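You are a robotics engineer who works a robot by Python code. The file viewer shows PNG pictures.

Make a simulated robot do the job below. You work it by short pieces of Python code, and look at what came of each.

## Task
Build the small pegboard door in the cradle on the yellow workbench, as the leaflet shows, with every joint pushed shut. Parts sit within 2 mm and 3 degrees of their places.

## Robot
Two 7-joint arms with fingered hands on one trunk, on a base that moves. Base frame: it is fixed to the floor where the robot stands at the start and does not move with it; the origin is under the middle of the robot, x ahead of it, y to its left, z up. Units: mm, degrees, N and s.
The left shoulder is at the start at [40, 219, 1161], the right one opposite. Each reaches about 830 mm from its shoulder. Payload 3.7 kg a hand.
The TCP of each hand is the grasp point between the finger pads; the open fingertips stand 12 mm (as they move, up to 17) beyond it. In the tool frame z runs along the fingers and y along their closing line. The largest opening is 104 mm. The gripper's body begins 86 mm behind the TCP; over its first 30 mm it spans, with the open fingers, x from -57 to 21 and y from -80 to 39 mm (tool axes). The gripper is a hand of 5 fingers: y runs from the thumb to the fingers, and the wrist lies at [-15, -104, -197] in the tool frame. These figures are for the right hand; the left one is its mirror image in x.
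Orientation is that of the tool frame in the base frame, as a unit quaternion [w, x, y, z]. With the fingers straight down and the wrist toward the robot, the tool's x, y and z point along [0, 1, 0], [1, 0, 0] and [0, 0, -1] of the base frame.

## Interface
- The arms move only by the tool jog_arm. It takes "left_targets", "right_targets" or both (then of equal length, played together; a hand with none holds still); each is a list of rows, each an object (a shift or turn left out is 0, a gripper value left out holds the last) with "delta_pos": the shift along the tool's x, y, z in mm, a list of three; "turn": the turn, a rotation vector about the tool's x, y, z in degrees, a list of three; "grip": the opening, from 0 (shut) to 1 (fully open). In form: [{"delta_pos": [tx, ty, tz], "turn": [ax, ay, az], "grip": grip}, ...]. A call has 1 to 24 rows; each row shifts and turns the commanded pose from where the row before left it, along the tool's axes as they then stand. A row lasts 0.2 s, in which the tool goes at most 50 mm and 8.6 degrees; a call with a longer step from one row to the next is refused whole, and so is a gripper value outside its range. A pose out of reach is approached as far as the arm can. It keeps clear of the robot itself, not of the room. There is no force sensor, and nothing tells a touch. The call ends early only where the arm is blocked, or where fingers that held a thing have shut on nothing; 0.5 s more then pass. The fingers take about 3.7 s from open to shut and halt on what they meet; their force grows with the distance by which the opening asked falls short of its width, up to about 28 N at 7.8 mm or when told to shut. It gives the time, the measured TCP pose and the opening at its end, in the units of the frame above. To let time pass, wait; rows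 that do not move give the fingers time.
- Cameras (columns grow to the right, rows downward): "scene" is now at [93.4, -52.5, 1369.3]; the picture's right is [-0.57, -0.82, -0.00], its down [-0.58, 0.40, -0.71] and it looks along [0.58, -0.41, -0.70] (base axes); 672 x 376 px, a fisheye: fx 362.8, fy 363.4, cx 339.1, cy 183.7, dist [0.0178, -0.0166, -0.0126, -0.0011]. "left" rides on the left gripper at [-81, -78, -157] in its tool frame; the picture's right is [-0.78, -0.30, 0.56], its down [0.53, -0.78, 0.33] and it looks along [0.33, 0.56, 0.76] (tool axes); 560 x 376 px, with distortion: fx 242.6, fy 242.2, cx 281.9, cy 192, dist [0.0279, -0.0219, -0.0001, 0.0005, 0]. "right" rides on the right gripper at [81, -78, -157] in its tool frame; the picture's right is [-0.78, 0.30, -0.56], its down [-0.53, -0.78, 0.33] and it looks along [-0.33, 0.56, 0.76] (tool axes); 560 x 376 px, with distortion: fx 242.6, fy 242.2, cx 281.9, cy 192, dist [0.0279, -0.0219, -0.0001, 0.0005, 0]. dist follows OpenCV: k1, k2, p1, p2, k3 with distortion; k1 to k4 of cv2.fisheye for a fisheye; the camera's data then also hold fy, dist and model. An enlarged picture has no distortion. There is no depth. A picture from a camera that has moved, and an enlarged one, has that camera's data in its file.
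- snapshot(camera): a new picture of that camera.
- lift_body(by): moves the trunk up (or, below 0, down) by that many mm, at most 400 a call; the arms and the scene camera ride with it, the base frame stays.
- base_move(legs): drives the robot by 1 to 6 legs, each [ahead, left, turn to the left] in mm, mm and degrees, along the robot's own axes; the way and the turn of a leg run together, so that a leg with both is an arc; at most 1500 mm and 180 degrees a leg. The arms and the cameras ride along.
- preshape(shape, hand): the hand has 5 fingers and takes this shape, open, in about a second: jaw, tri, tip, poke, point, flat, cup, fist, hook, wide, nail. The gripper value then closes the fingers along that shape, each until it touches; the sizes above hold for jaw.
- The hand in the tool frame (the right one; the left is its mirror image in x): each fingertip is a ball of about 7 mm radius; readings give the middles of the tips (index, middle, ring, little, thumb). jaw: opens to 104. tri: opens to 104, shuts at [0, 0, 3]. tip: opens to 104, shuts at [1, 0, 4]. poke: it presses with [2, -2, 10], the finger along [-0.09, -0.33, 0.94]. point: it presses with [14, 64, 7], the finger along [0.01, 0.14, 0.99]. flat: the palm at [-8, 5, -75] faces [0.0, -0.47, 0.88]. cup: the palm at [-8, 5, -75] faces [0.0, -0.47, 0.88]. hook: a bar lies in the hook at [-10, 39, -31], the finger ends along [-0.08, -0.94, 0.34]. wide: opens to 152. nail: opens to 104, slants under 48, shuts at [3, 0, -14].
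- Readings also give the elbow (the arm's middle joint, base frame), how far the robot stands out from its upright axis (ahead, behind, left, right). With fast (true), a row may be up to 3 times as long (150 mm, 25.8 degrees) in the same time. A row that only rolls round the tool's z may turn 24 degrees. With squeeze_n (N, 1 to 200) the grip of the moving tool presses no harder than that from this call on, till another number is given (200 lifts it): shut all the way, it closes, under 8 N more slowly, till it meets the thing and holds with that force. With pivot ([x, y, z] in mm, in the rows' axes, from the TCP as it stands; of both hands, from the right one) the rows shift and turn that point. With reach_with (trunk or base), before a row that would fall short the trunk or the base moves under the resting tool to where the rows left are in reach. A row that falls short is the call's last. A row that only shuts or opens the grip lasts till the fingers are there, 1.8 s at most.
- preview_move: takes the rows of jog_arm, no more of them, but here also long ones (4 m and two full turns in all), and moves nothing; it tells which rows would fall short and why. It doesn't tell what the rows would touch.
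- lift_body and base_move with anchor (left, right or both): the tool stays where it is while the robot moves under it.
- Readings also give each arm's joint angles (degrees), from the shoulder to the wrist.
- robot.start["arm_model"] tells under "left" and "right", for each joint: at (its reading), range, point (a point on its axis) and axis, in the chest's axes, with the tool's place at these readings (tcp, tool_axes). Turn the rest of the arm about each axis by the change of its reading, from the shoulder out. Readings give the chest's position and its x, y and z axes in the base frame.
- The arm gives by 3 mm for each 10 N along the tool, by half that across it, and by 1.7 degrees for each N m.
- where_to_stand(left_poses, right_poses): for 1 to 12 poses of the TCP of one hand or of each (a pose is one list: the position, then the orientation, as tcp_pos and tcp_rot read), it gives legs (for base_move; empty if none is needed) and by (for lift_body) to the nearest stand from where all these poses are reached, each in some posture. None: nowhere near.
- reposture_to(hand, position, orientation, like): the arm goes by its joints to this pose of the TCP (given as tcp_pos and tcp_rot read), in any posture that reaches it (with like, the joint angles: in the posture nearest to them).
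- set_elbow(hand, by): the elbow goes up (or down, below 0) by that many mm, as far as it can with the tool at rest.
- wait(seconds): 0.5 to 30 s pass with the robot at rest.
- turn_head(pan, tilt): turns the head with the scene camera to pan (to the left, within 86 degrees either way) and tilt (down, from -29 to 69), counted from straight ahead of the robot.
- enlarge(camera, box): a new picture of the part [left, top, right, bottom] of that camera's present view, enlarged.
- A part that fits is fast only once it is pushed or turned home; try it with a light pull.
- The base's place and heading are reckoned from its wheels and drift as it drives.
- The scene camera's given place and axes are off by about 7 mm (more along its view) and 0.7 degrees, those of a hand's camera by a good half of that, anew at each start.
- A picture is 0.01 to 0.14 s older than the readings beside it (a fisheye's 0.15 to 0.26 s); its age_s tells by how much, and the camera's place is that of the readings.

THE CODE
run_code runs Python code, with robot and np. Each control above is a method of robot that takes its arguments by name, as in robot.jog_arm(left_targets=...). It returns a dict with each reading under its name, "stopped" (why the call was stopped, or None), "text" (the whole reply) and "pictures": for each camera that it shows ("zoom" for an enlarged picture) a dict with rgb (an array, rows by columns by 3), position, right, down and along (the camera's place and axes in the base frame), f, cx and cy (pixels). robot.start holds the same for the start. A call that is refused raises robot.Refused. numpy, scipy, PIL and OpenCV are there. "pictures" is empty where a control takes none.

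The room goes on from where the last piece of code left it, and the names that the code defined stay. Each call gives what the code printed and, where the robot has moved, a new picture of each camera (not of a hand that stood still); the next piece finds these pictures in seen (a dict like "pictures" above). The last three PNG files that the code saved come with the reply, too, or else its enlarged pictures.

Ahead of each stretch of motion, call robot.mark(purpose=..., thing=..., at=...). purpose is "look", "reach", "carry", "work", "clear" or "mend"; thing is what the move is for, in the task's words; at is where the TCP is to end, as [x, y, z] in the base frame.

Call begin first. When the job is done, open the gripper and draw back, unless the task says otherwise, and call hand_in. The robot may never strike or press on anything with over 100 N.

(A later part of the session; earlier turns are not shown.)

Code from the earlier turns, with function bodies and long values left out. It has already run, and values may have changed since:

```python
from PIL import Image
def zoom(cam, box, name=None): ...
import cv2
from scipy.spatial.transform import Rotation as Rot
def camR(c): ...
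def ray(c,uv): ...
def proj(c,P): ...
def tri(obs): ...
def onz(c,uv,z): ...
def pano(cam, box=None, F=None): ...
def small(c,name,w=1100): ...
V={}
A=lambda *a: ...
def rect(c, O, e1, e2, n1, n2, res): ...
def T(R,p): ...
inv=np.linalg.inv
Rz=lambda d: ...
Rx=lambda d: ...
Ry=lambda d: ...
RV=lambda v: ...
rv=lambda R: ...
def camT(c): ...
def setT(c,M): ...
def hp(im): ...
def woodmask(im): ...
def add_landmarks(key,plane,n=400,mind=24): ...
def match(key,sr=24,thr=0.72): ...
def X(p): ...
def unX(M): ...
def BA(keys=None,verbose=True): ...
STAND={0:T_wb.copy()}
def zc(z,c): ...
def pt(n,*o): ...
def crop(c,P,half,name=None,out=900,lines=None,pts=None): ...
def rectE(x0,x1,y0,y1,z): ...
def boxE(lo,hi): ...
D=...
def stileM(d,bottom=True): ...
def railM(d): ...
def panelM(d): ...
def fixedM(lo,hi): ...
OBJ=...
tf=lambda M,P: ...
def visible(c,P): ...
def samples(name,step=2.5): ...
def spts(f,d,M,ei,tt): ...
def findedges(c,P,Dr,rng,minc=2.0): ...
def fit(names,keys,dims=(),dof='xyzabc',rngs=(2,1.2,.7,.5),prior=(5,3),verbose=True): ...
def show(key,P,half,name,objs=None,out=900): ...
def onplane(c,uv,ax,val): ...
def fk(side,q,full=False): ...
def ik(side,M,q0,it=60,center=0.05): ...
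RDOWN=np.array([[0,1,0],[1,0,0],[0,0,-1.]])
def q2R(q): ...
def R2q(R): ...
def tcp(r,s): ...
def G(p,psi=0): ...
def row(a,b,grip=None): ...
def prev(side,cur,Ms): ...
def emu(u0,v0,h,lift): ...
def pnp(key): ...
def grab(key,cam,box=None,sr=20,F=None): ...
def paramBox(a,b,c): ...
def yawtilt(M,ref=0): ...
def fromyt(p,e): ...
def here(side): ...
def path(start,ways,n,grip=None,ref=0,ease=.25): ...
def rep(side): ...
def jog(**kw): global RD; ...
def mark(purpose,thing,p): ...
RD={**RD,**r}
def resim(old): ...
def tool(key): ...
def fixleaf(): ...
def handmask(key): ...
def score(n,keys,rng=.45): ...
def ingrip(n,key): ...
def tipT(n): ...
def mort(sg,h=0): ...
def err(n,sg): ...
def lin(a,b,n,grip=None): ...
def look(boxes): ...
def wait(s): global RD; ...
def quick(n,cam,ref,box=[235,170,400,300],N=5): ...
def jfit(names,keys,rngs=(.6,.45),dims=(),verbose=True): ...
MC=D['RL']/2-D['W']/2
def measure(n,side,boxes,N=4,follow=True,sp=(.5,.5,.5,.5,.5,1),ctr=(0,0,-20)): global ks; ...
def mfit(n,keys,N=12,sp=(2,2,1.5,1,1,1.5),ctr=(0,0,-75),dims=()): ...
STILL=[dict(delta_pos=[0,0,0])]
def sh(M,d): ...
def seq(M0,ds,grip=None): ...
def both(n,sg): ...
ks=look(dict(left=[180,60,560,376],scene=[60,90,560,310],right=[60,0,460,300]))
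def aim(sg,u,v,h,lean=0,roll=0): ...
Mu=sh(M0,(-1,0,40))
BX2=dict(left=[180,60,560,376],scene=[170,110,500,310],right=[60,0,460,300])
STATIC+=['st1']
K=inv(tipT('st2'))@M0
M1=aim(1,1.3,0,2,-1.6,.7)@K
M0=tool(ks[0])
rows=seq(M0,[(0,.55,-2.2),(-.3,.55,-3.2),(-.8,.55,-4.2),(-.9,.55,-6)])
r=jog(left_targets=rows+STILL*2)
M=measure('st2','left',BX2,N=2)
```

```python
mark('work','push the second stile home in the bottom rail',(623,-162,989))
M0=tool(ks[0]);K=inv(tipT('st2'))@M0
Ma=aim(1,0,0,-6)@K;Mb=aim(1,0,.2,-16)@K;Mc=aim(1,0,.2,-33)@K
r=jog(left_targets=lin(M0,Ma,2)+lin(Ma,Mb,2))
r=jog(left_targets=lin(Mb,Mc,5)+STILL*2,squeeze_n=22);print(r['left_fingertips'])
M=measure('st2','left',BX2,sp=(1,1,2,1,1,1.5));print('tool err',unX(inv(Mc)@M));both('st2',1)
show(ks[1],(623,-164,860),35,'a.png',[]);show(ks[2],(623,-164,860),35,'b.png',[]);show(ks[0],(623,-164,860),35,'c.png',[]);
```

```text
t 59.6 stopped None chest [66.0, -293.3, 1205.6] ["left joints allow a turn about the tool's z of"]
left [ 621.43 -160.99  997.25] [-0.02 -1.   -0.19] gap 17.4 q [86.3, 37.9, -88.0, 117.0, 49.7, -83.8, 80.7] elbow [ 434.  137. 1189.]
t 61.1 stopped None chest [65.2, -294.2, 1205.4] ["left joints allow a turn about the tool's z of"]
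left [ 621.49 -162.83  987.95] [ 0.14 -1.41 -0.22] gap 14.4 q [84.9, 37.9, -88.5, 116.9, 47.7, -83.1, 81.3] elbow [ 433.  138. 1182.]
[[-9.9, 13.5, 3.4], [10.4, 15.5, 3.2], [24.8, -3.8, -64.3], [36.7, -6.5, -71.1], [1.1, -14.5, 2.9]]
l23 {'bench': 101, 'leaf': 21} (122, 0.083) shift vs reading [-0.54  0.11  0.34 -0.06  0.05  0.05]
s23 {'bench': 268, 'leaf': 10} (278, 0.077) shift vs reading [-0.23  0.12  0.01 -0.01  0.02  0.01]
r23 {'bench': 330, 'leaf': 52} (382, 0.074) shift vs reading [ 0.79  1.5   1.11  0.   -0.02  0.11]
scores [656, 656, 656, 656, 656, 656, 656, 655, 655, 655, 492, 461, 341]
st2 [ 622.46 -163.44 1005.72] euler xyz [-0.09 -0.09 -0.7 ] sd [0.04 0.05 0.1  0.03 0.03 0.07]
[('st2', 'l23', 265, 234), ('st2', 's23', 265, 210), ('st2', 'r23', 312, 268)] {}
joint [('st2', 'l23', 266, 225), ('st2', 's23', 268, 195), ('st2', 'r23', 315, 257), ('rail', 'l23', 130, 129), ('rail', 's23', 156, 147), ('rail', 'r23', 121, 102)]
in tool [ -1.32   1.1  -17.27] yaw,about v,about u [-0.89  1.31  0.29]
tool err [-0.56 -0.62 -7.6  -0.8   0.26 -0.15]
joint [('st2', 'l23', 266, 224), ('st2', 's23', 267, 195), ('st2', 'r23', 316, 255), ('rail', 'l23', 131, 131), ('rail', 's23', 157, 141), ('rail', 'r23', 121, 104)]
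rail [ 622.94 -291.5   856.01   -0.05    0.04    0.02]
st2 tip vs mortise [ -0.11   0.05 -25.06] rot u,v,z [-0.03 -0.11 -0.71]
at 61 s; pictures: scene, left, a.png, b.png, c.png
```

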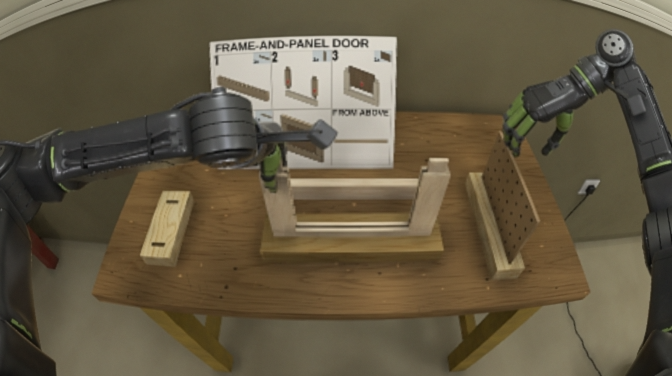

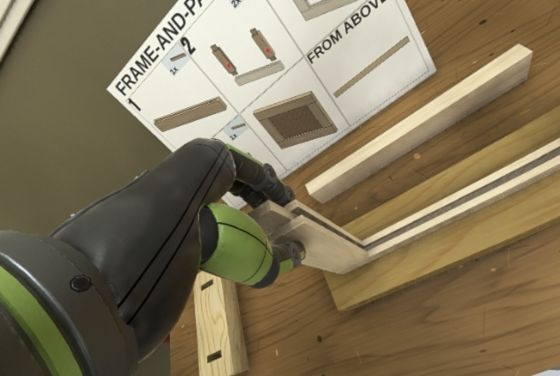

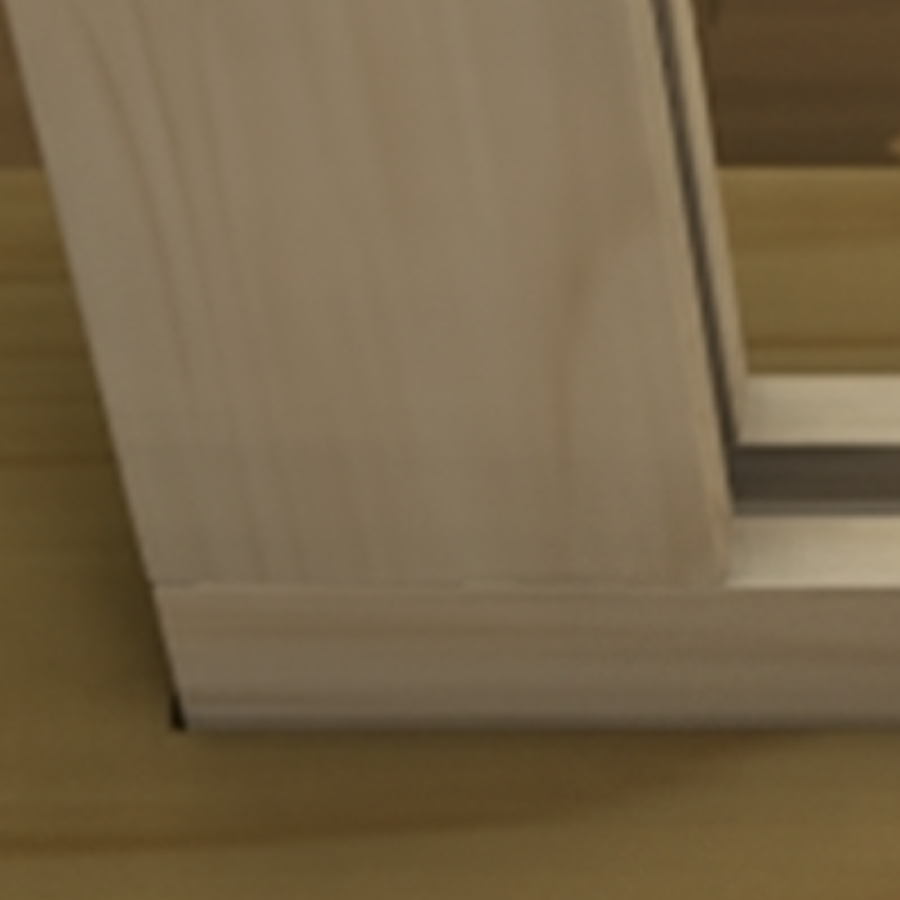

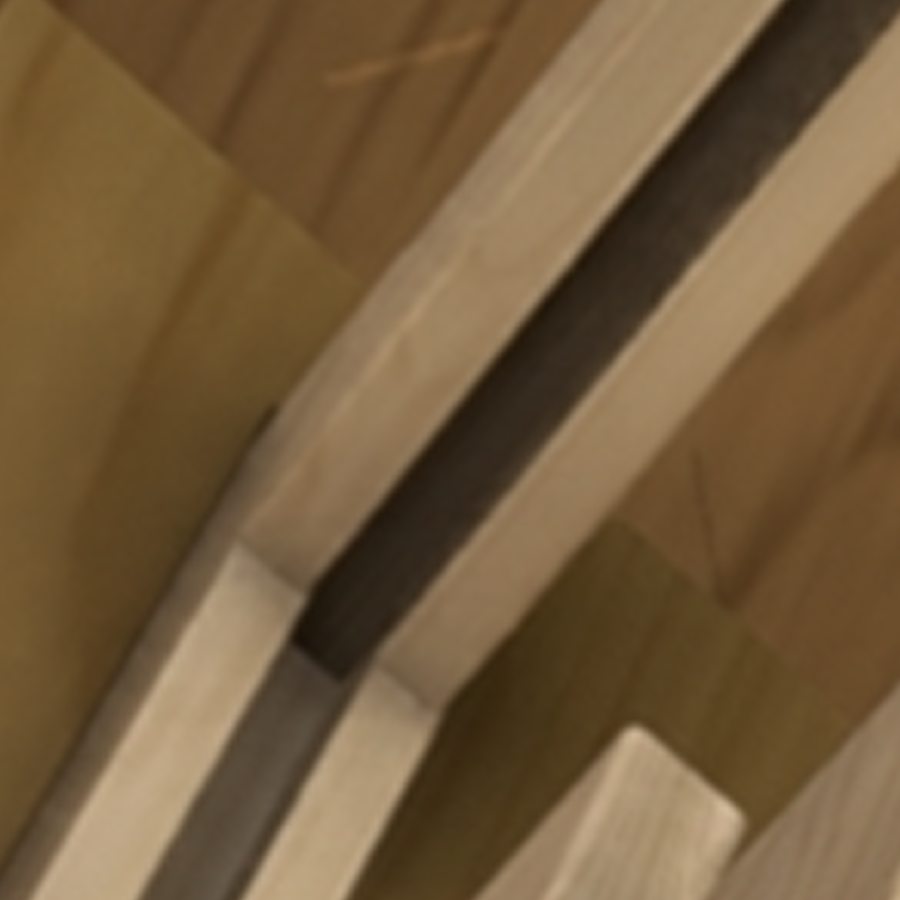

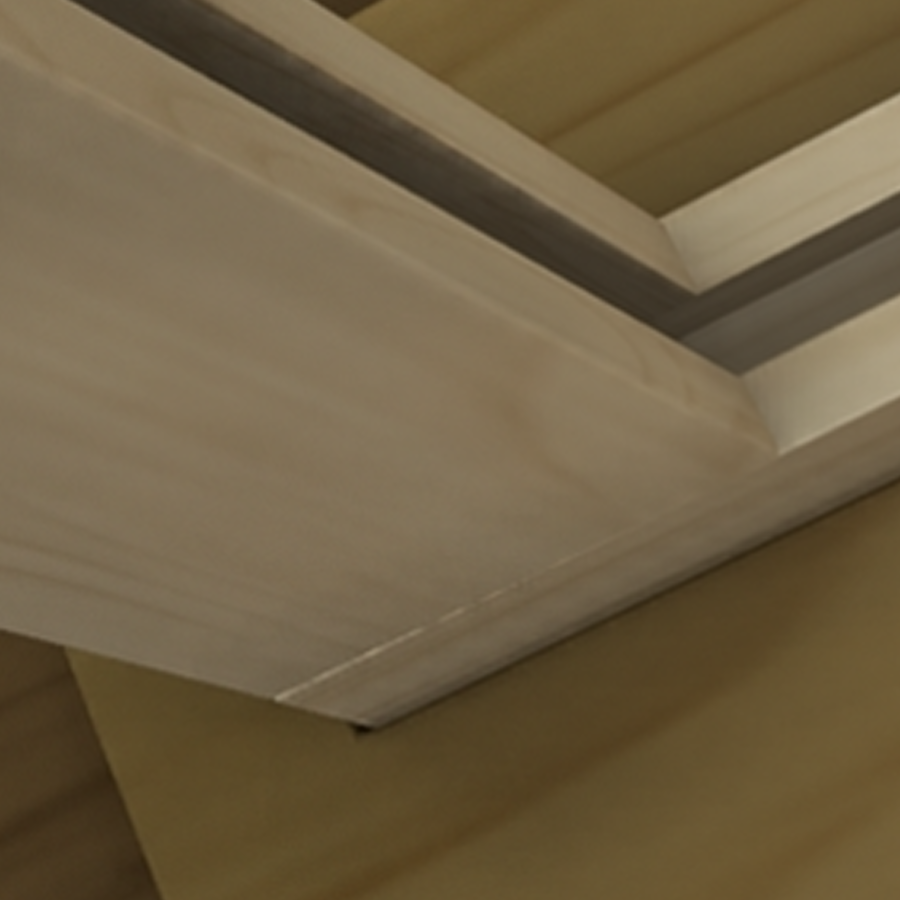

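```python
def chestT(rd,stand=1):
    ax=np.array(rd['chest axes']).T;u,s,vt=np.linalg.svd(ax);return inv(STAND[stand])@T(u@vt,rd['chest position'])
def caps(side,q,C):
    F,p,a=fk(side,q,True);F=C@F;p=tf(C,p);a=a@C[:3,:3].T;m=-1 if side=='left' else 1
    W=p[5];E=p[3];d=(E-W)/np.linalg.norm(E-W);t=lambda x,y,z:tf(F,A(m*x,y,z))
    cam=A(81,-78,-157)-14*A(-.33,.56,.76)
    return dict(fore=(W+d*40,E,50),j6=(W-a[5]*18,W+a[5]*18,48),neck=(W,t(-15,-104+.6*85,-197+.8*85),38),palm=(t(-15,-45,-118),t(-15,5,-85),40),
                cam=(t(*cam),t(*cam),32),brk=(t(*cam),t(-15,-74,-157),18),upper=(E,p[1],60))
def drawcaps(k,cs,name):
    o=k['rgb'].copy()
    for n,(a,b,r) in cs.items():
        for t in np.linspace(0,1,1+int(np.linalg.norm(b-a)/35)+(np.linalg.norm(b-a)>1)):
            P=a+(b-a)*t;d=P-k['position'];L=np.linalg.norm(d);d/=L
            if (P-k['position'])@k['along']<r+20: continue
            e1=np.cross(d,A(0,0,1));e1/=np.linalg.norm(e1);e2=np.cross(d,e1);th=np.linspace(0,2*np.pi,40)
            Q=P-d*r*r/L+r*np.sqrt(1-r*r/L/L)*(np.outer(np.cos(th),e1)+np.outer(np.sin(th),e2))
            cv2.polylines(o,[proj(k,Q).astype(np.int32)],True,(255,255,0),1,cv2.LINE_AA)
    Image.fromarray(o).save(name)
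cN=pano('scene',[0,0,400,240],F=900.);setT(cN,camT(V[ks[1]]))
drawcaps(cN,caps('left',RD['left_joint angles'],chestT(RD)),'a.png')
rd=V['s0']['rd'];cs=caps('right',rd['right_joint angles'],chestT(rd,0));drawcaps(crop(V['s0'],cs['neck'][1],150),cs,'b.png')
cs=caps('left',RD['left_joint angles'],chestT(RD))
cR=pano('right',[300,0,560,160],F=700.);setT(cR,camT(V[ks[2]]));drawcaps(cR,cs,'c.png')
print(chestT(RD)[:3,3])
```

```text
[ 136.1  -263.37 1205.27]
at 61 s; pictures: a.png, b.png, c.png
```

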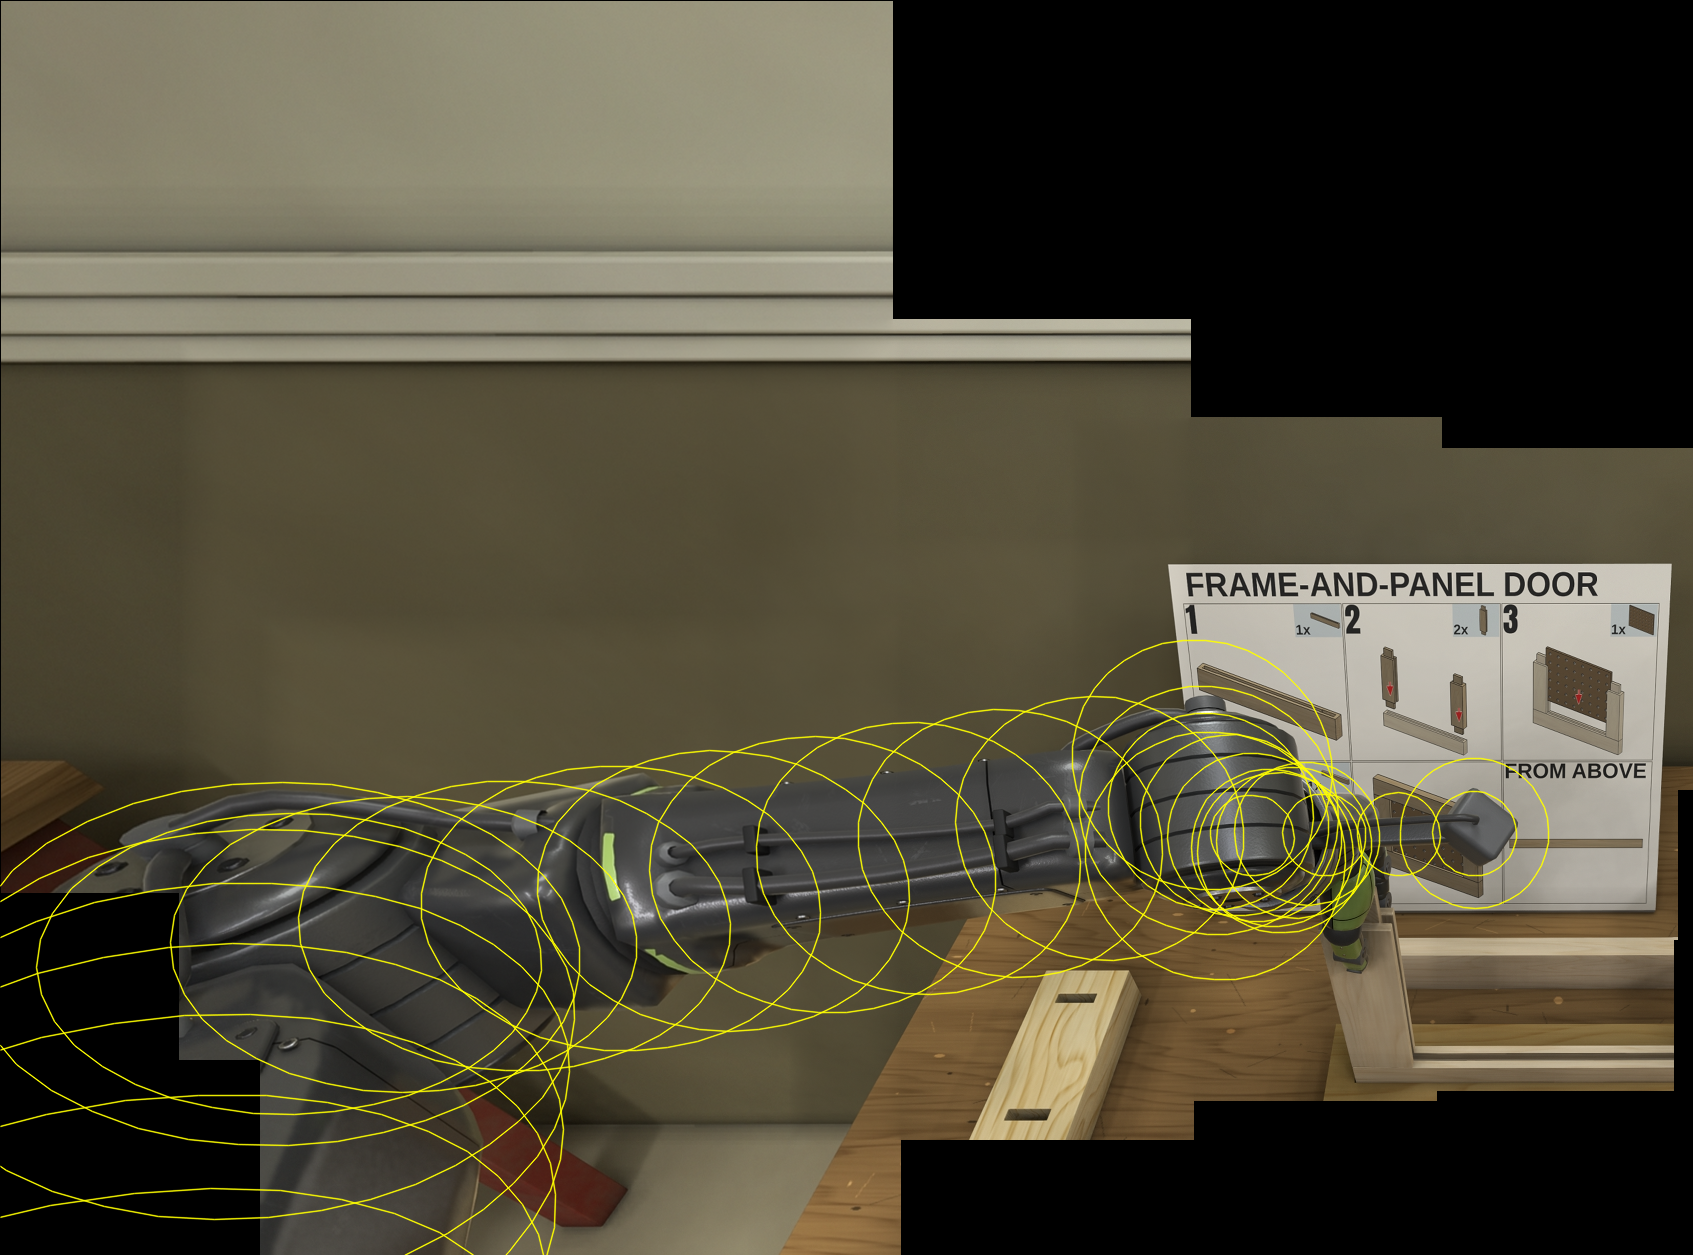

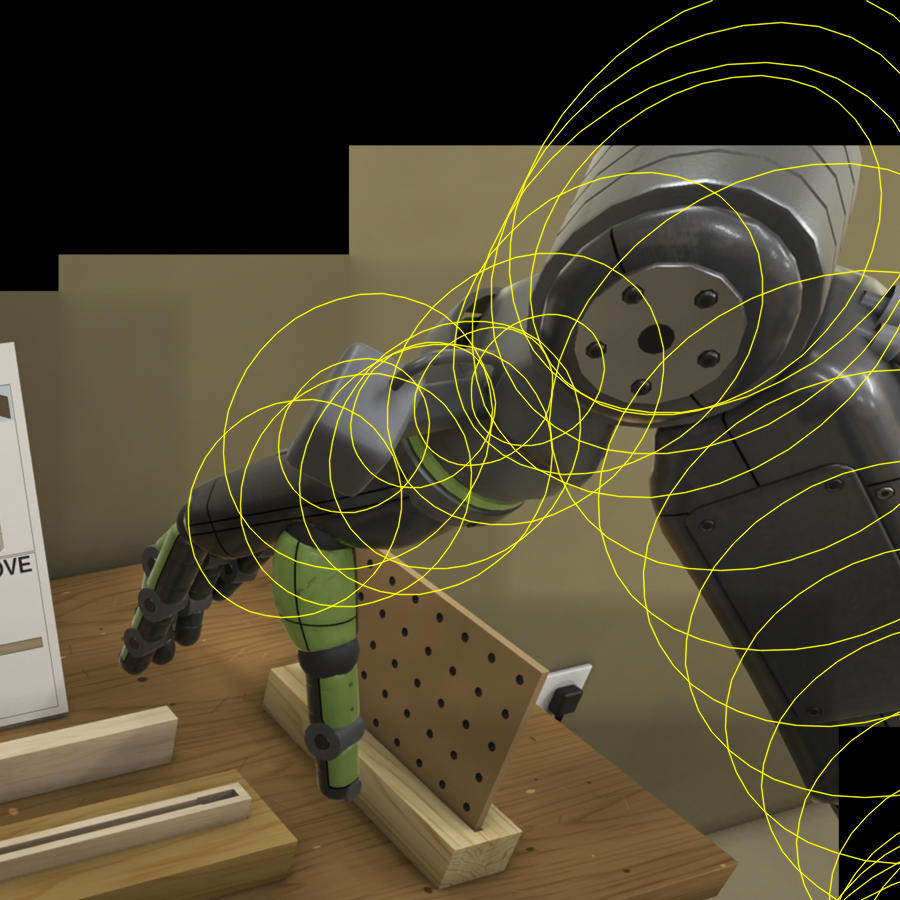

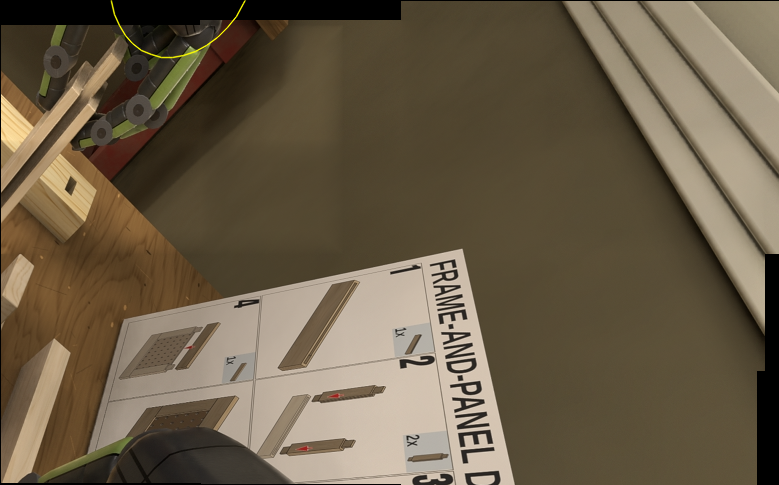

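```python
RAD=dict(fore=44,j6=45,neck=36,palm=38,cam=25,brk=14,upper=60)
def clear(cs,objs=('st1','st2')):
    out={}
    for n,(a,b,r) in cs.items():
        P=a+(b-a)*np.linspace(0,1,25)[:,None]
        for o in objs:
            Q=tf(inv(OBJ[o][1]),P)
            out[n,o]=min(np.linalg.norm(Q-np.clip(Q,lo,hi),axis=1).min() for lo,hi in OBJ[o][0](D)[1])-RAD[n]
    return [(k,round(v)) for k,v in sorted(out.items(),key=lambda a:a[1])[:3]]
def ikj(side,M,q0,j3):
    q=np.array(q0,float);q[2]=j3;fr=[0,1,3,4,5,6]
    for k in range(60):
        F,p,a=fk(side,q,True);e=np.r_[M[:3,3]-F[:3,3],200*Rot.from_matrix(M[:3,:3]@F[:3,:3].T).as_rotvec()]
        J=np.r_[np.cross(a,F[:3,3]-p).T,200*a.T][:,fr];dq=np.degrees(J.T@inv(J@J.T+50*np.eye(6))@e);q[fr]+=dq*min(1,12/np.abs(dq).max())
    return q,np.linalg.norm(e)
C=chestT(RD)
for be,al,dv in[(0,0,-4),(5,0,-4),(5,-5,-4),(8,-8,-4),(0,-5,-4)]:
    M=T(Rx(-al)@Ry(be)@RDOWN,(744.3,-297+dv,828))
    for j3 in(-20,-40,-60,-80,-100):
        q,e=ikj('left',inv(C)@M,RD['left_joint angles'],j3);cs=caps('left',q,C);print((be,al,dv),q.round(),round(e),cs['fore'][1].round(),clear(cs))
```

```text
(0, 0, -4) [ 40. -19. -20.  57. -18. -68.  29.] 0 [ 380. -153.  992.] [(('cam', 'st1'), 2), (('brk', 'st1'), 13), (('fore', 'st2'), 34)]
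(0, 0, -4) [ 46. -10. -40.  57.  -2. -70.  41.] 0 [ 407. -109. 1001.] [(('cam', 'st1'), 2), (('brk', 'st1'), 13), (('fore', 'st2'), 20)]
(0, 0, -4) [ 54.  -3. -60.  57.  14. -68.  54.] 0 [ 435.  -76. 1029.] [(('cam', 'st1'), 2), (('fore', 'st2'), 10), (('brk', 'st1'), 13)]
(0, 0, -4) [ 64.   0. -80.  57.  30. -64.  65.] 0 [ 460.  -58. 1068.] [(('cam', 'st1'), 2), (('fore', 'st2'), 7), (('brk', 'st1'), 13)]
(0, 0, -4) [  74.    0. -100.   57.   44.  -58.   75.] 0 [ 477.  -58. 1114.] [(('cam', 'st1'), 2), (('fore', 'st2'), 8), (('brk', 'st1'), 13)]
(5, 0, -4) [ 45. -19. -20.  51. -14. -70.  29.] 0 [ 397. -152. 1009.] [(('cam', 'st1'), 17), (('fore', 'st2'), 28), (('brk', 'st1'), 28)]
(5, 0, -4) [ 50. -11. -40.  51.   4. -71.  40.] 0 [ 420. -114. 1019.] [(('fore', 'st2'), 16), (('cam', 'st1'), 17), (('brk', 'st1'), 28)]
(5, 0, -4) [ 57.  -5. -60.  51.  21. -69.  50.] 0 [ 443.  -85. 1044.] [(('fore', 'st2'), 8), (('cam', 'st1'), 17), (('brk', 'st1'), 28)]
(5, 0, -4) [ 66.  -2. -80.  51.  37. -64.  60.] 0 [ 464.  -70. 1079.] [(('fore', 'st2'), 3), (('cam', 'st1'), 17), (('brk', 'st1'), 28)]
(5, 0, -4) [  75.   -2. -100.   51.   53.  -57.   68.] 0 [ 478.  -70. 1120.] [(('fore', 'st2'), 8), (('cam', 'st1'), 17), (('brk', 'st1'), 28)]
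(5, -5, -4) [ 47. -21. -20.  46. -19. -71.  29.] 0 [ 400. -163. 1019.] [(('cam', 'st1'), 15), (('brk', 'st1'), 26), (('j6', 'st1'), 38)]
(5, -5, -4) [ 51. -14. -40.  46.  -1. -73.  39.] 0 [ 422. -129. 1027.] [(('cam', 'st1'), 15), (('brk', 'st1'), 26), (('fore', 'st2'), 29)]
(5, -5, -4) [ 58.  -8. -60.  46.  17. -71.  49.] 0 [ 443. -104. 1050.] [(('cam', 'st1'), 15), (('fore', 'st2'), 21), (('brk', 'st1'), 26)]
(5, -5, -4) [ 66.  -5. -80.  46.  35. -67.  58.] 0 [ 462.  -90. 1082.] [(('cam', 'st1'), 15), (('fore', 'st2'), 16), (('brk', 'st1'), 26)]
(5, -5, -4) [  75.   -5. -100.   46.   52.  -61.   65.] 0 [ 476.  -90. 1119.] [(('cam', 'st1'), 15), (('fore', 'st2'), 20), (('brk', 'st1'), 26)]
(8, -8, -4) [ 52. -23. -20.  38. -19. -72.  31.] 0 [ 413. -170. 1041.] [(('cam', 'st1'), 25), (('j6', 'st1'), 32), (('brk', 'st1'), 36)]
(8, -8, -4) [ 55. -17. -40.  38.  -0. -73.  38.] 0 [ 430. -145. 1048.] [(('cam', 'st1'), 25), (('j6', 'st1'), 32), (('brk', 'st1'), 36)]
(8, -8, -4) [ 61. -12. -60.  38.  19. -72.  46.] 0 [ 447. -125. 1066.] [(('cam', 'st1'), 25), (('fore', 'st2'), 30), (('j6', 'st1'), 33)]
(8, -8, -4) [ 68. -10. -80.  38.  37. -68.  53.] 0 [ 461. -114. 1092.] [(('cam', 'st1'), 25), (('fore', 'st2'), 27), (('j6', 'st1'), 34)]
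(8, -8, -4) [  75.  -10. -100.   38.   56.  -63.   59.] 0 [ 471. -114. 1121.] [(('cam', 'st1'), 25), (('fore', 'st2'), 31), (('j6', 'st1'), 35)]
(0, -5, -4) [ 42. -21. -20.  53. -24. -69.  29.] 0 [ 383. -164. 1000.] [(('cam', 'st1'), 0), (('brk', 'st1'), 11), (('j6', 'st1'), 35)]
(0, -5, -4) [ 47. -13. -40.  53.  -6. -71.  41.] 0 [ 409. -123. 1008.] [(('cam', 'st1'), 0), (('brk', 'st1'), 11), (('fore', 'st2'), 33)]
(0, -5, -4) [ 55.  -6. -60.  53.  11. -71.  52.] 0 [ 436.  -92. 1033.] [(('cam', 'st1'), 0), (('brk', 'st1'), 11), (('fore', 'st2'), 22)]
(0, -5, -4) [ 64.  -3. -80.  53.  27. -67.  63.] 0 [ 459.  -76. 1071.] [(('cam', 'st1'), 0), (('brk', 'st1'), 11), (('fore', 'st2'), 18)]
(0, -5, -4) [  74.   -3. -100.   53.   43.  -61.   72.] 0 [ 476.  -76. 1114.] [(('cam', 'st1'), 0), (('brk', 'st1'), 11), (('fore', 'st2'), 19)]
at 61 s; pictures: none, as the robot has not moved
```

```python
M0=tool(ks[0]);Ma=sh(M0,(.3,.3,7));Mu=sh(M0,(.3,.3,72))
mark('clear','second stile',Mu[:3,3])
r=jog(left_targets=lin(M0,Ma,2)+[dict(grip=.46)]+path(Ma,[Mu],4),squeeze_n=8)
MT=T(Rx(5)@Ry(6.5)@RDOWN,(745,-305,823))
mark('reach','top rail of the door',MT[:3,3])
r=robot.preshape(shape='jaw',hand='left');RD={**RD,**r};print(r['left_fingertips'])
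ways=[sh(MT,(-30,45,235)),sh(MT,(10,0,150)),sh(MT,(8,0,75))]
rows=path(here('left'),ways,14,grip=.46);print(robot.preview_move(left_targets=rows+lin(ways[-1],MT,3))['text'])
cur=here('left');q=RD['left_joint angles'];C=chestT(RD)
for rw in rows+lin(ways[-1],MT,4):
    cur=cur@T(RV(rw['turn']),rw['delta_pos']);q,e=ikj('left',inv(C)@cur,q,-85);print(cur[:3,3].round(),clear(caps('left',q,C)))
```

```text
max step 19.7 0.0
t 63.8 stopped None chest [66.9, -294.1, 1207.2] ["left joints allow a turn about the tool's z of"]
left [ 623.62 -161.46 1052.55] [ 0.14 -1.   -0.19] gap 47.2 q [91.8, 37.5, -83.9, 116.1, 57.2, -87.6, 77.8] elbow [ 436.  137. 1219.]
[[-5.1, 57.5, 2.7], [10.4, 57.5, 3.9], [28.2, 54.1, 2.2], [43.1, 48.1, -14.9], [-0.2, -59.7, 2.0]]
max step 27.9 2.23
every row is in reach
left fingertips at the last pose, as now bent (base frame): [[697.0, -508.0, 814.0], [701.0, -492.0, 814.0], [703.0, -476.0, 819.0], [705.0, -462.0, 837.0], [586.0, -474.0, 829.0]]
[ 629. -167. 1053.] [(('palm', 'st2'), 70), (('neck', 'st2'), 121), (('brk', 'st2'), 176)]
[ 640. -179. 1055.] [(('palm', 'st2'), 73), (('neck', 'st2'), 120), (('brk', 'st2'), 175)]
[ 657. -197. 1056.] [(('palm', 'st2'), 79), (('neck', 'st2'), 121), (('brk', 'st2'), 174)]
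[ 676. -217. 1057.] [(('palm', 'st2'), 92), (('neck', 'st2'), 127), (('brk', 'st2'), 178)]
[ 695. -238. 1058.] [(('palm', 'st2'), 110), (('neck', 'st2'), 137), (('cam', 'st1'), 182)]
[ 713. -258. 1058.] [(('palm', 'st2'), 130), (('neck', 'st2'), 150), (('cam', 'st1'), 176)]
[ 730. -277. 1047.] [(('palm', 'st2'), 141), (('neck', 'st2'), 154), (('cam', 'st1'), 165)]
[ 742. -290. 1026.] [(('palm', 'st2'), 142), (('cam', 'st1'), 146), (('palm', 'st1'), 149)]
[ 751. -300. 1001.] [(('cam', 'st1'), 125), (('fore', 'st2'), 132), (('palm', 'st1'), 132)]
[ 755. -305.  974.] [(('cam', 'st1'), 102), (('fore', 'st2'), 111), (('brk', 'st1'), 113)]
[ 755. -305.  946.] [(('cam', 'st1'), 79), (('fore', 'st2'), 90), (('brk', 'st1'), 90)]
[ 754. -305.  922.] [(('cam', 'st1'), 60), (('brk', 'st1'), 71), (('fore', 'st2'), 72)]
[ 754. -305.  906.] [(('cam', 'st1'), 49), (('fore', 'st2'), 60), (('brk', 'st1'), 60)]
[ 753. -305.  898.] [(('cam', 'st1'), 44), (('fore', 'st2'), 54), (('brk', 'st1'), 55)]
[ 751. -305.  879.] [(('cam', 'st1'), 35), (('fore', 'st2'), 42), (('brk', 'st1'), 46)]
[ 749. -305.  860.] [(('cam', 'st1'), 30), (('fore', 'st2'), 32), (('brk', 'st1'), 41)]
[ 747. -305.  842.] [(('cam', 'st1'), 23), (('fore', 'st2'), 24), (('brk', 'st1'), 34)]
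[ 745. -305.  823.] [(('fore', 'st2'), 19), (('cam', 'st1'), 21), (('brk', 'st1'), 32)]
at 65 s; pictures: scene, left
```

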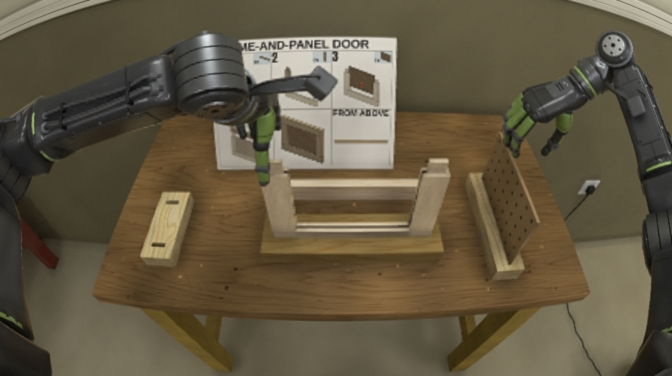

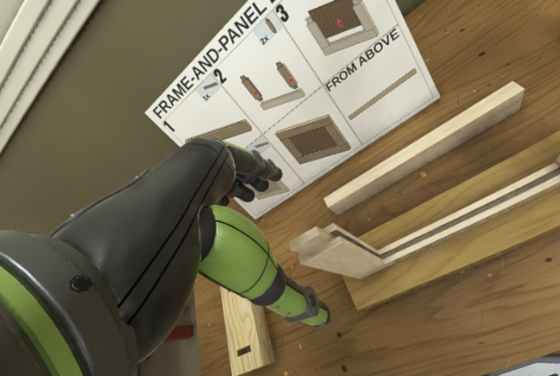

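```python
ways[0]=sh(MT,(-45,55,245))
r=jog(left_targets=path(here('left'),ways,13,grip=.46)+STILL)
BX3=dict(left=[180,60,560,376],scene=[170,90,560,310],right=[60,0,460,300])
ks=look(BX3);print(tool(ks[0])[:3,3],yawtilt(tool(ks[0])),unX(inv(ways[-1])@tool(ks[0])))
jfit(['st1','st2','rail','top'],ks[1:],rngs=(1,.6,.45));err('st1',-1);err('st2',1);print(unX(OBJ['top'][1]))
cs=caps('left',RD['left_joint angles'],chestT(RD));print(clear(cs))
drawcaps(crop(V[ks[2]],A(640,-290,1000),200),cs,'a.png')
```

```text
max step 30.4 2.71
t 69.8 stopped None chest [66.1, -294.6, 1206.1] ["left joints allow a turn about the tool's z of"]
left [ 753.1  -305.27  898.12] [-0.18  6.58  4.83] gap 47.1 q [80.0, -3.8, -92.4, 50.4, 54.3, -69.4, 60.4] elbow [ 485.  -83. 1151.]
l24 {'bench': 50, 'leaf': 6} (56, 0.064) shift vs reading [-1.12  0.03 -0.46 -0.07  0.04  0.06]
s24 {'bench': 287, 'leaf': 5} (292, 0.118) shift vs reading [ 0.18  0.36  0.16  0.   -0.    0.01]
r24 {'bench': 309, 'leaf': 29} (338, 0.053) shift vs reading [ 0.96  1.56  1.27  0.   -0.03  0.11]
[ 752.62 -305.79  899.2 ] [-0.13  6.7   4.8 ] [-0.68 -0.52 -1.21  0.2  -0.2   0.15]
joint [('st1', 's24', 313, 286), ('st1', 'r24', 232, 164), ('st2', 's24', 305, 243), ('st2', 'r24', 301, 219), ('rail', 's24', 157, 147), ('rail', 'r24', 120, 102), ('top', 's24', 104, 99), ('top', 'r24', 148, 127)]
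st1 tip vs mortise [  0.1    0.04 -25.24] rot u,v,z [-0.05 -0.01  0.67]
st2 tip vs mortise [ -0.14  -0.07 -25.26] rot u,v,z [-0.07  0.03 -0.23]
[ 744.08 -297.21  799.88  179.99   -0.02    0.07]
[(('cam', 'st1'), 43), (('brk', 'st1'), 54), (('fore', 'st2'), 60)]
at 70 s; pictures: scene, left, a.png
```

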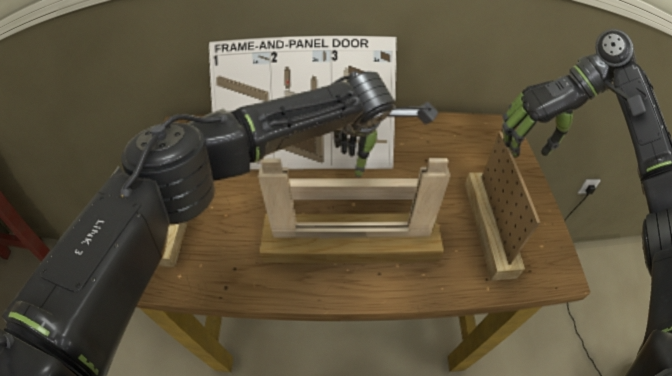

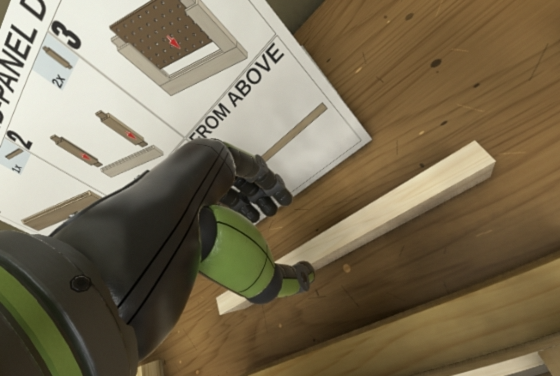

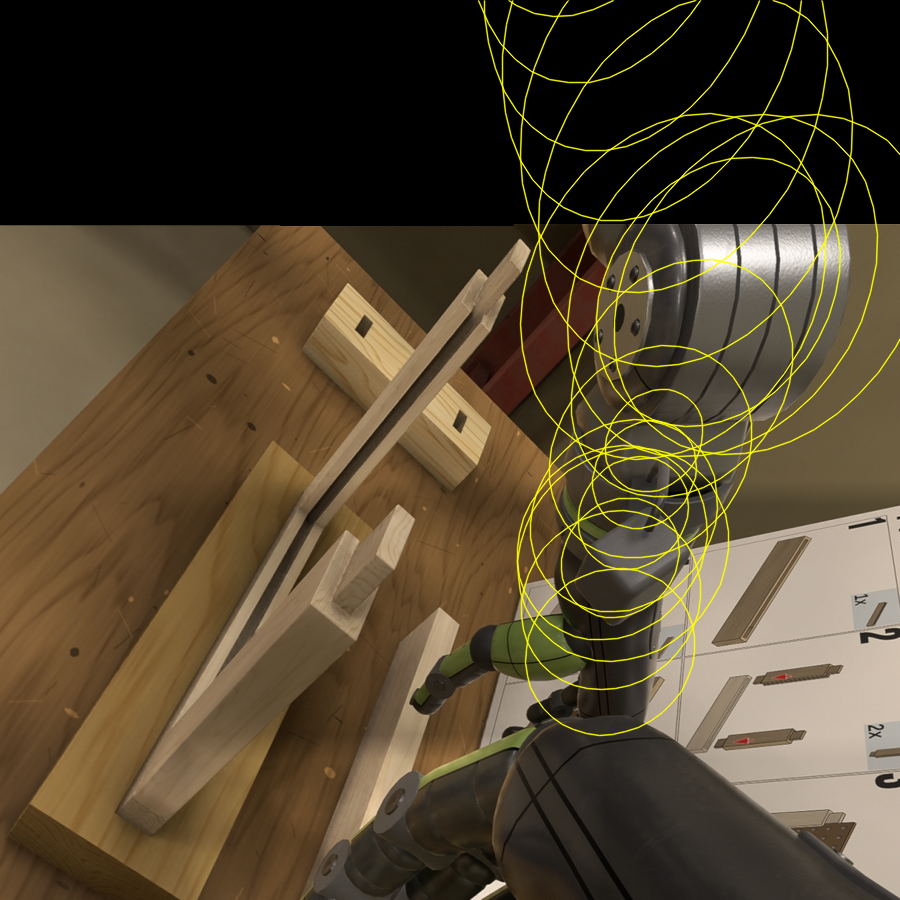

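```python
r=jog(left_targets=path(tool(ks[0]),[sh(MT,(2,0,30)),MT],6)+[dict(grip=0.),dict(grip=0.)],squeeze_n=7.5);print(r['left_fingertips'])
STATIC=['rail','cradle','hold','blk','panel','st1','st2']
M=measure('top','left',BX3,N=2,follow=False,sp=(1,.5,.5,.3,3,.5),ctr=(0,0,-20));print(M[:3,3],yawtilt(M))
cs=caps('left',RD['left_joint angles'],chestT(RD));print(clear(cs))
show(ks[0],(744,-350,830),100,'a.png',['top']);show(ks[2],(680,-300,920),170,'b.png',['top','st1','st2']);
```

```text
max step 15.4 0.14
t 73.3 stopped None chest [66.9, -295.1, 1207.1] ["left joints allow a turn about the tool's z of"]
left [ 745.37 -303.75  820.52] [-0.09  6.28  5.02] gap 21.6 q [71.5, -6.0, -93.4, 44.2, 47.5, -62.6, 61.6] elbow [ 470.  -93. 1108.]
[[-6.3, 12.8, 5.0], [10.6, 24.6, 3.8], [27.9, 24.2, 0.7], [42.7, 17.1, -12.3], [0.4, -18.0, 2.7]]
l25 {'bench': 19, 'leaf': 0} (19, 0.122) shift vs reading [-2.12  0.18 -0.34 -0.05  0.2  -0.02]
s25 {'bench': 262, 'leaf': 38} (300, 0.114) shift vs reading [ 0.24  0.04  0.27 -0.01  0.    0.01]
r25 {'bench': 251, 'leaf': 50} (301, 0.054) shift vs reading [ 0.93  1.56  1.26  0.01 -0.03  0.11]
scores [52, 48, 48, 46, 45, 44, 44, 44, 43, 37, 36]
top [ 748.15 -295.9   800.13] euler xyz [178.26  -5.4    0.35] sd [0.28 0.59 0.52 0.1  0.27 0.09]
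[('top', 'l25', 23, 14), ('top', 's25', 41, 24), ('top', 'r25', 56, 38)] {}
joint [('top', 'l25', 28, 14), ('top', 's25', 46, 20), ('top', 'r25', 57, 35), ('rail', 's25', 157, 147), ('rail', 'r25', 122, 100)]
in tool [ 6.06  5.33 21.64] yaw,about v,about u [  0.46  11.85 173.41]
[ 745.23 -303.85  821.74] [-0.14  6.54  4.77]
[(('fore', 'st2'), 17), (('cam', 'st1'), 19), (('brk', 'st1'), 30)]
at 73 s; pictures: scene, left, a.png, b.png
```

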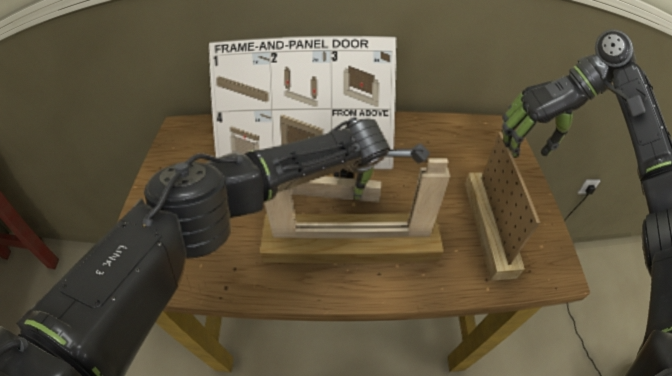

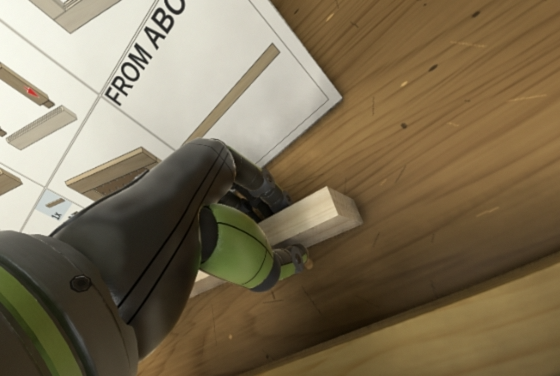

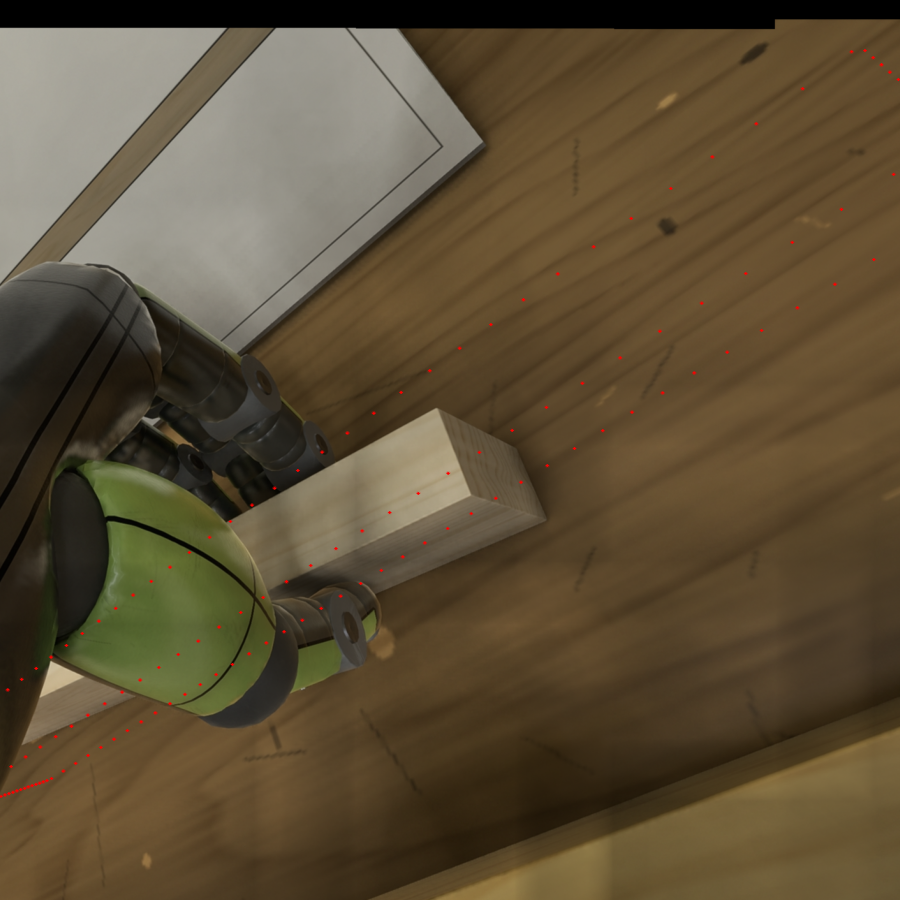

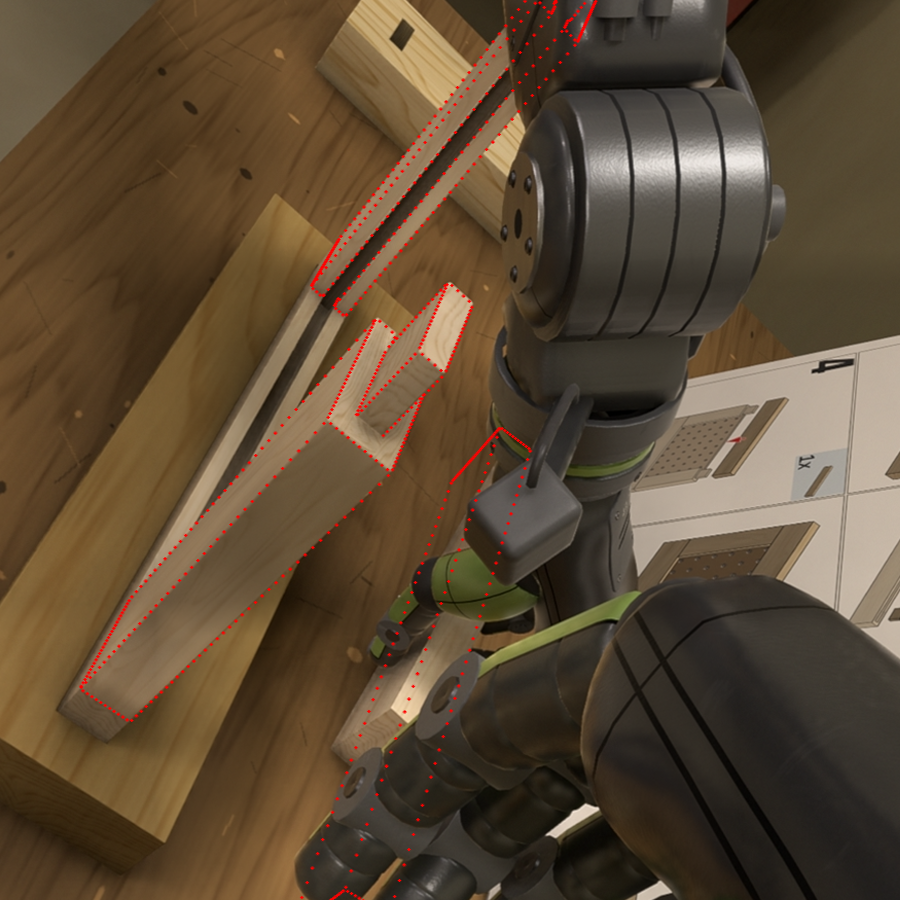

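```python
k=crop(V[ks[0]],A(744,-350,830),100)
print(onz(k,(438,408),844),onz(k,(470,494),844),onz(k,(546,519),799.6))
P=(onz(k,(438,408),844)+onz(k,(470,494),844))/2
OBJ['top'][1]=T(Rx(180),(P[0],P[1]+150,799.7))
mfit('top',ks,N=12,sp=(1,1,.5,.2,1,1.5),ctr=(0,150,-20));jfit(['top','st1','st2','rail'],ks);ingrip('top',ks[0]);print(unX(OBJ['top'][1]@T(Rx(180),[0,0,0])));err('st1',-1);err('st2',1)
show(ks[1],(744,-200,830),200,'a.png',['top']);show(ks[0],(744,-305,830),50,'b.png',['top']);show(ks[1],(744,-300,830),60,'c.png',[]);
```

```text
[ 747.53 -356.24  844.  ] [ 728.44 -353.47  844.  ] [ 727.57 -353.66  799.6 ]
scores [84, 83, 83, 83, 82, 82, 82, 80, 80, 79, 77, 72, 72, 72, 72, 69, 66, 66, 63, 54, 53]
top [ 740.42 -204.02  799.53] euler xyz [-179.87    0.91   -1.09] sd [0.16 0.08 0.25 0.1  0.27 0.04]
[('top', 'l25', 49, 32), ('top', 's25', 43, 28), ('top', 'r25', 65, 42)] {}
joint [('top', 'l25', 48, 30), ('top', 's25', 46, 30), ('top', 'r25', 66, 40), ('st1', 's25', 311, 277), ('st1', 'r25', 232, 149), ('st2', 's25', 159, 128), ('st2', 'r25', 194, 130), ('rail', 's25', 156, 147), ('rail', 'r25', 122, 100)]
in tool [97.74 -1.47 30.91] yaw,about v,about u [  1.47   5.83 175.43]
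[ 740.49 -204.04  799.56    0.1     0.84   -1.08]
st1 tip vs mortise [  0.07   0.04 -25.29] rot u,v,z [-0.03  0.02  0.61]
st2 tip vs mortise [ -0.13  -0.01 -25.57] rot u,v,z [-0.02  0.04 -0.22]
at 73 s; pictures: a.png, b.png, c.png
```

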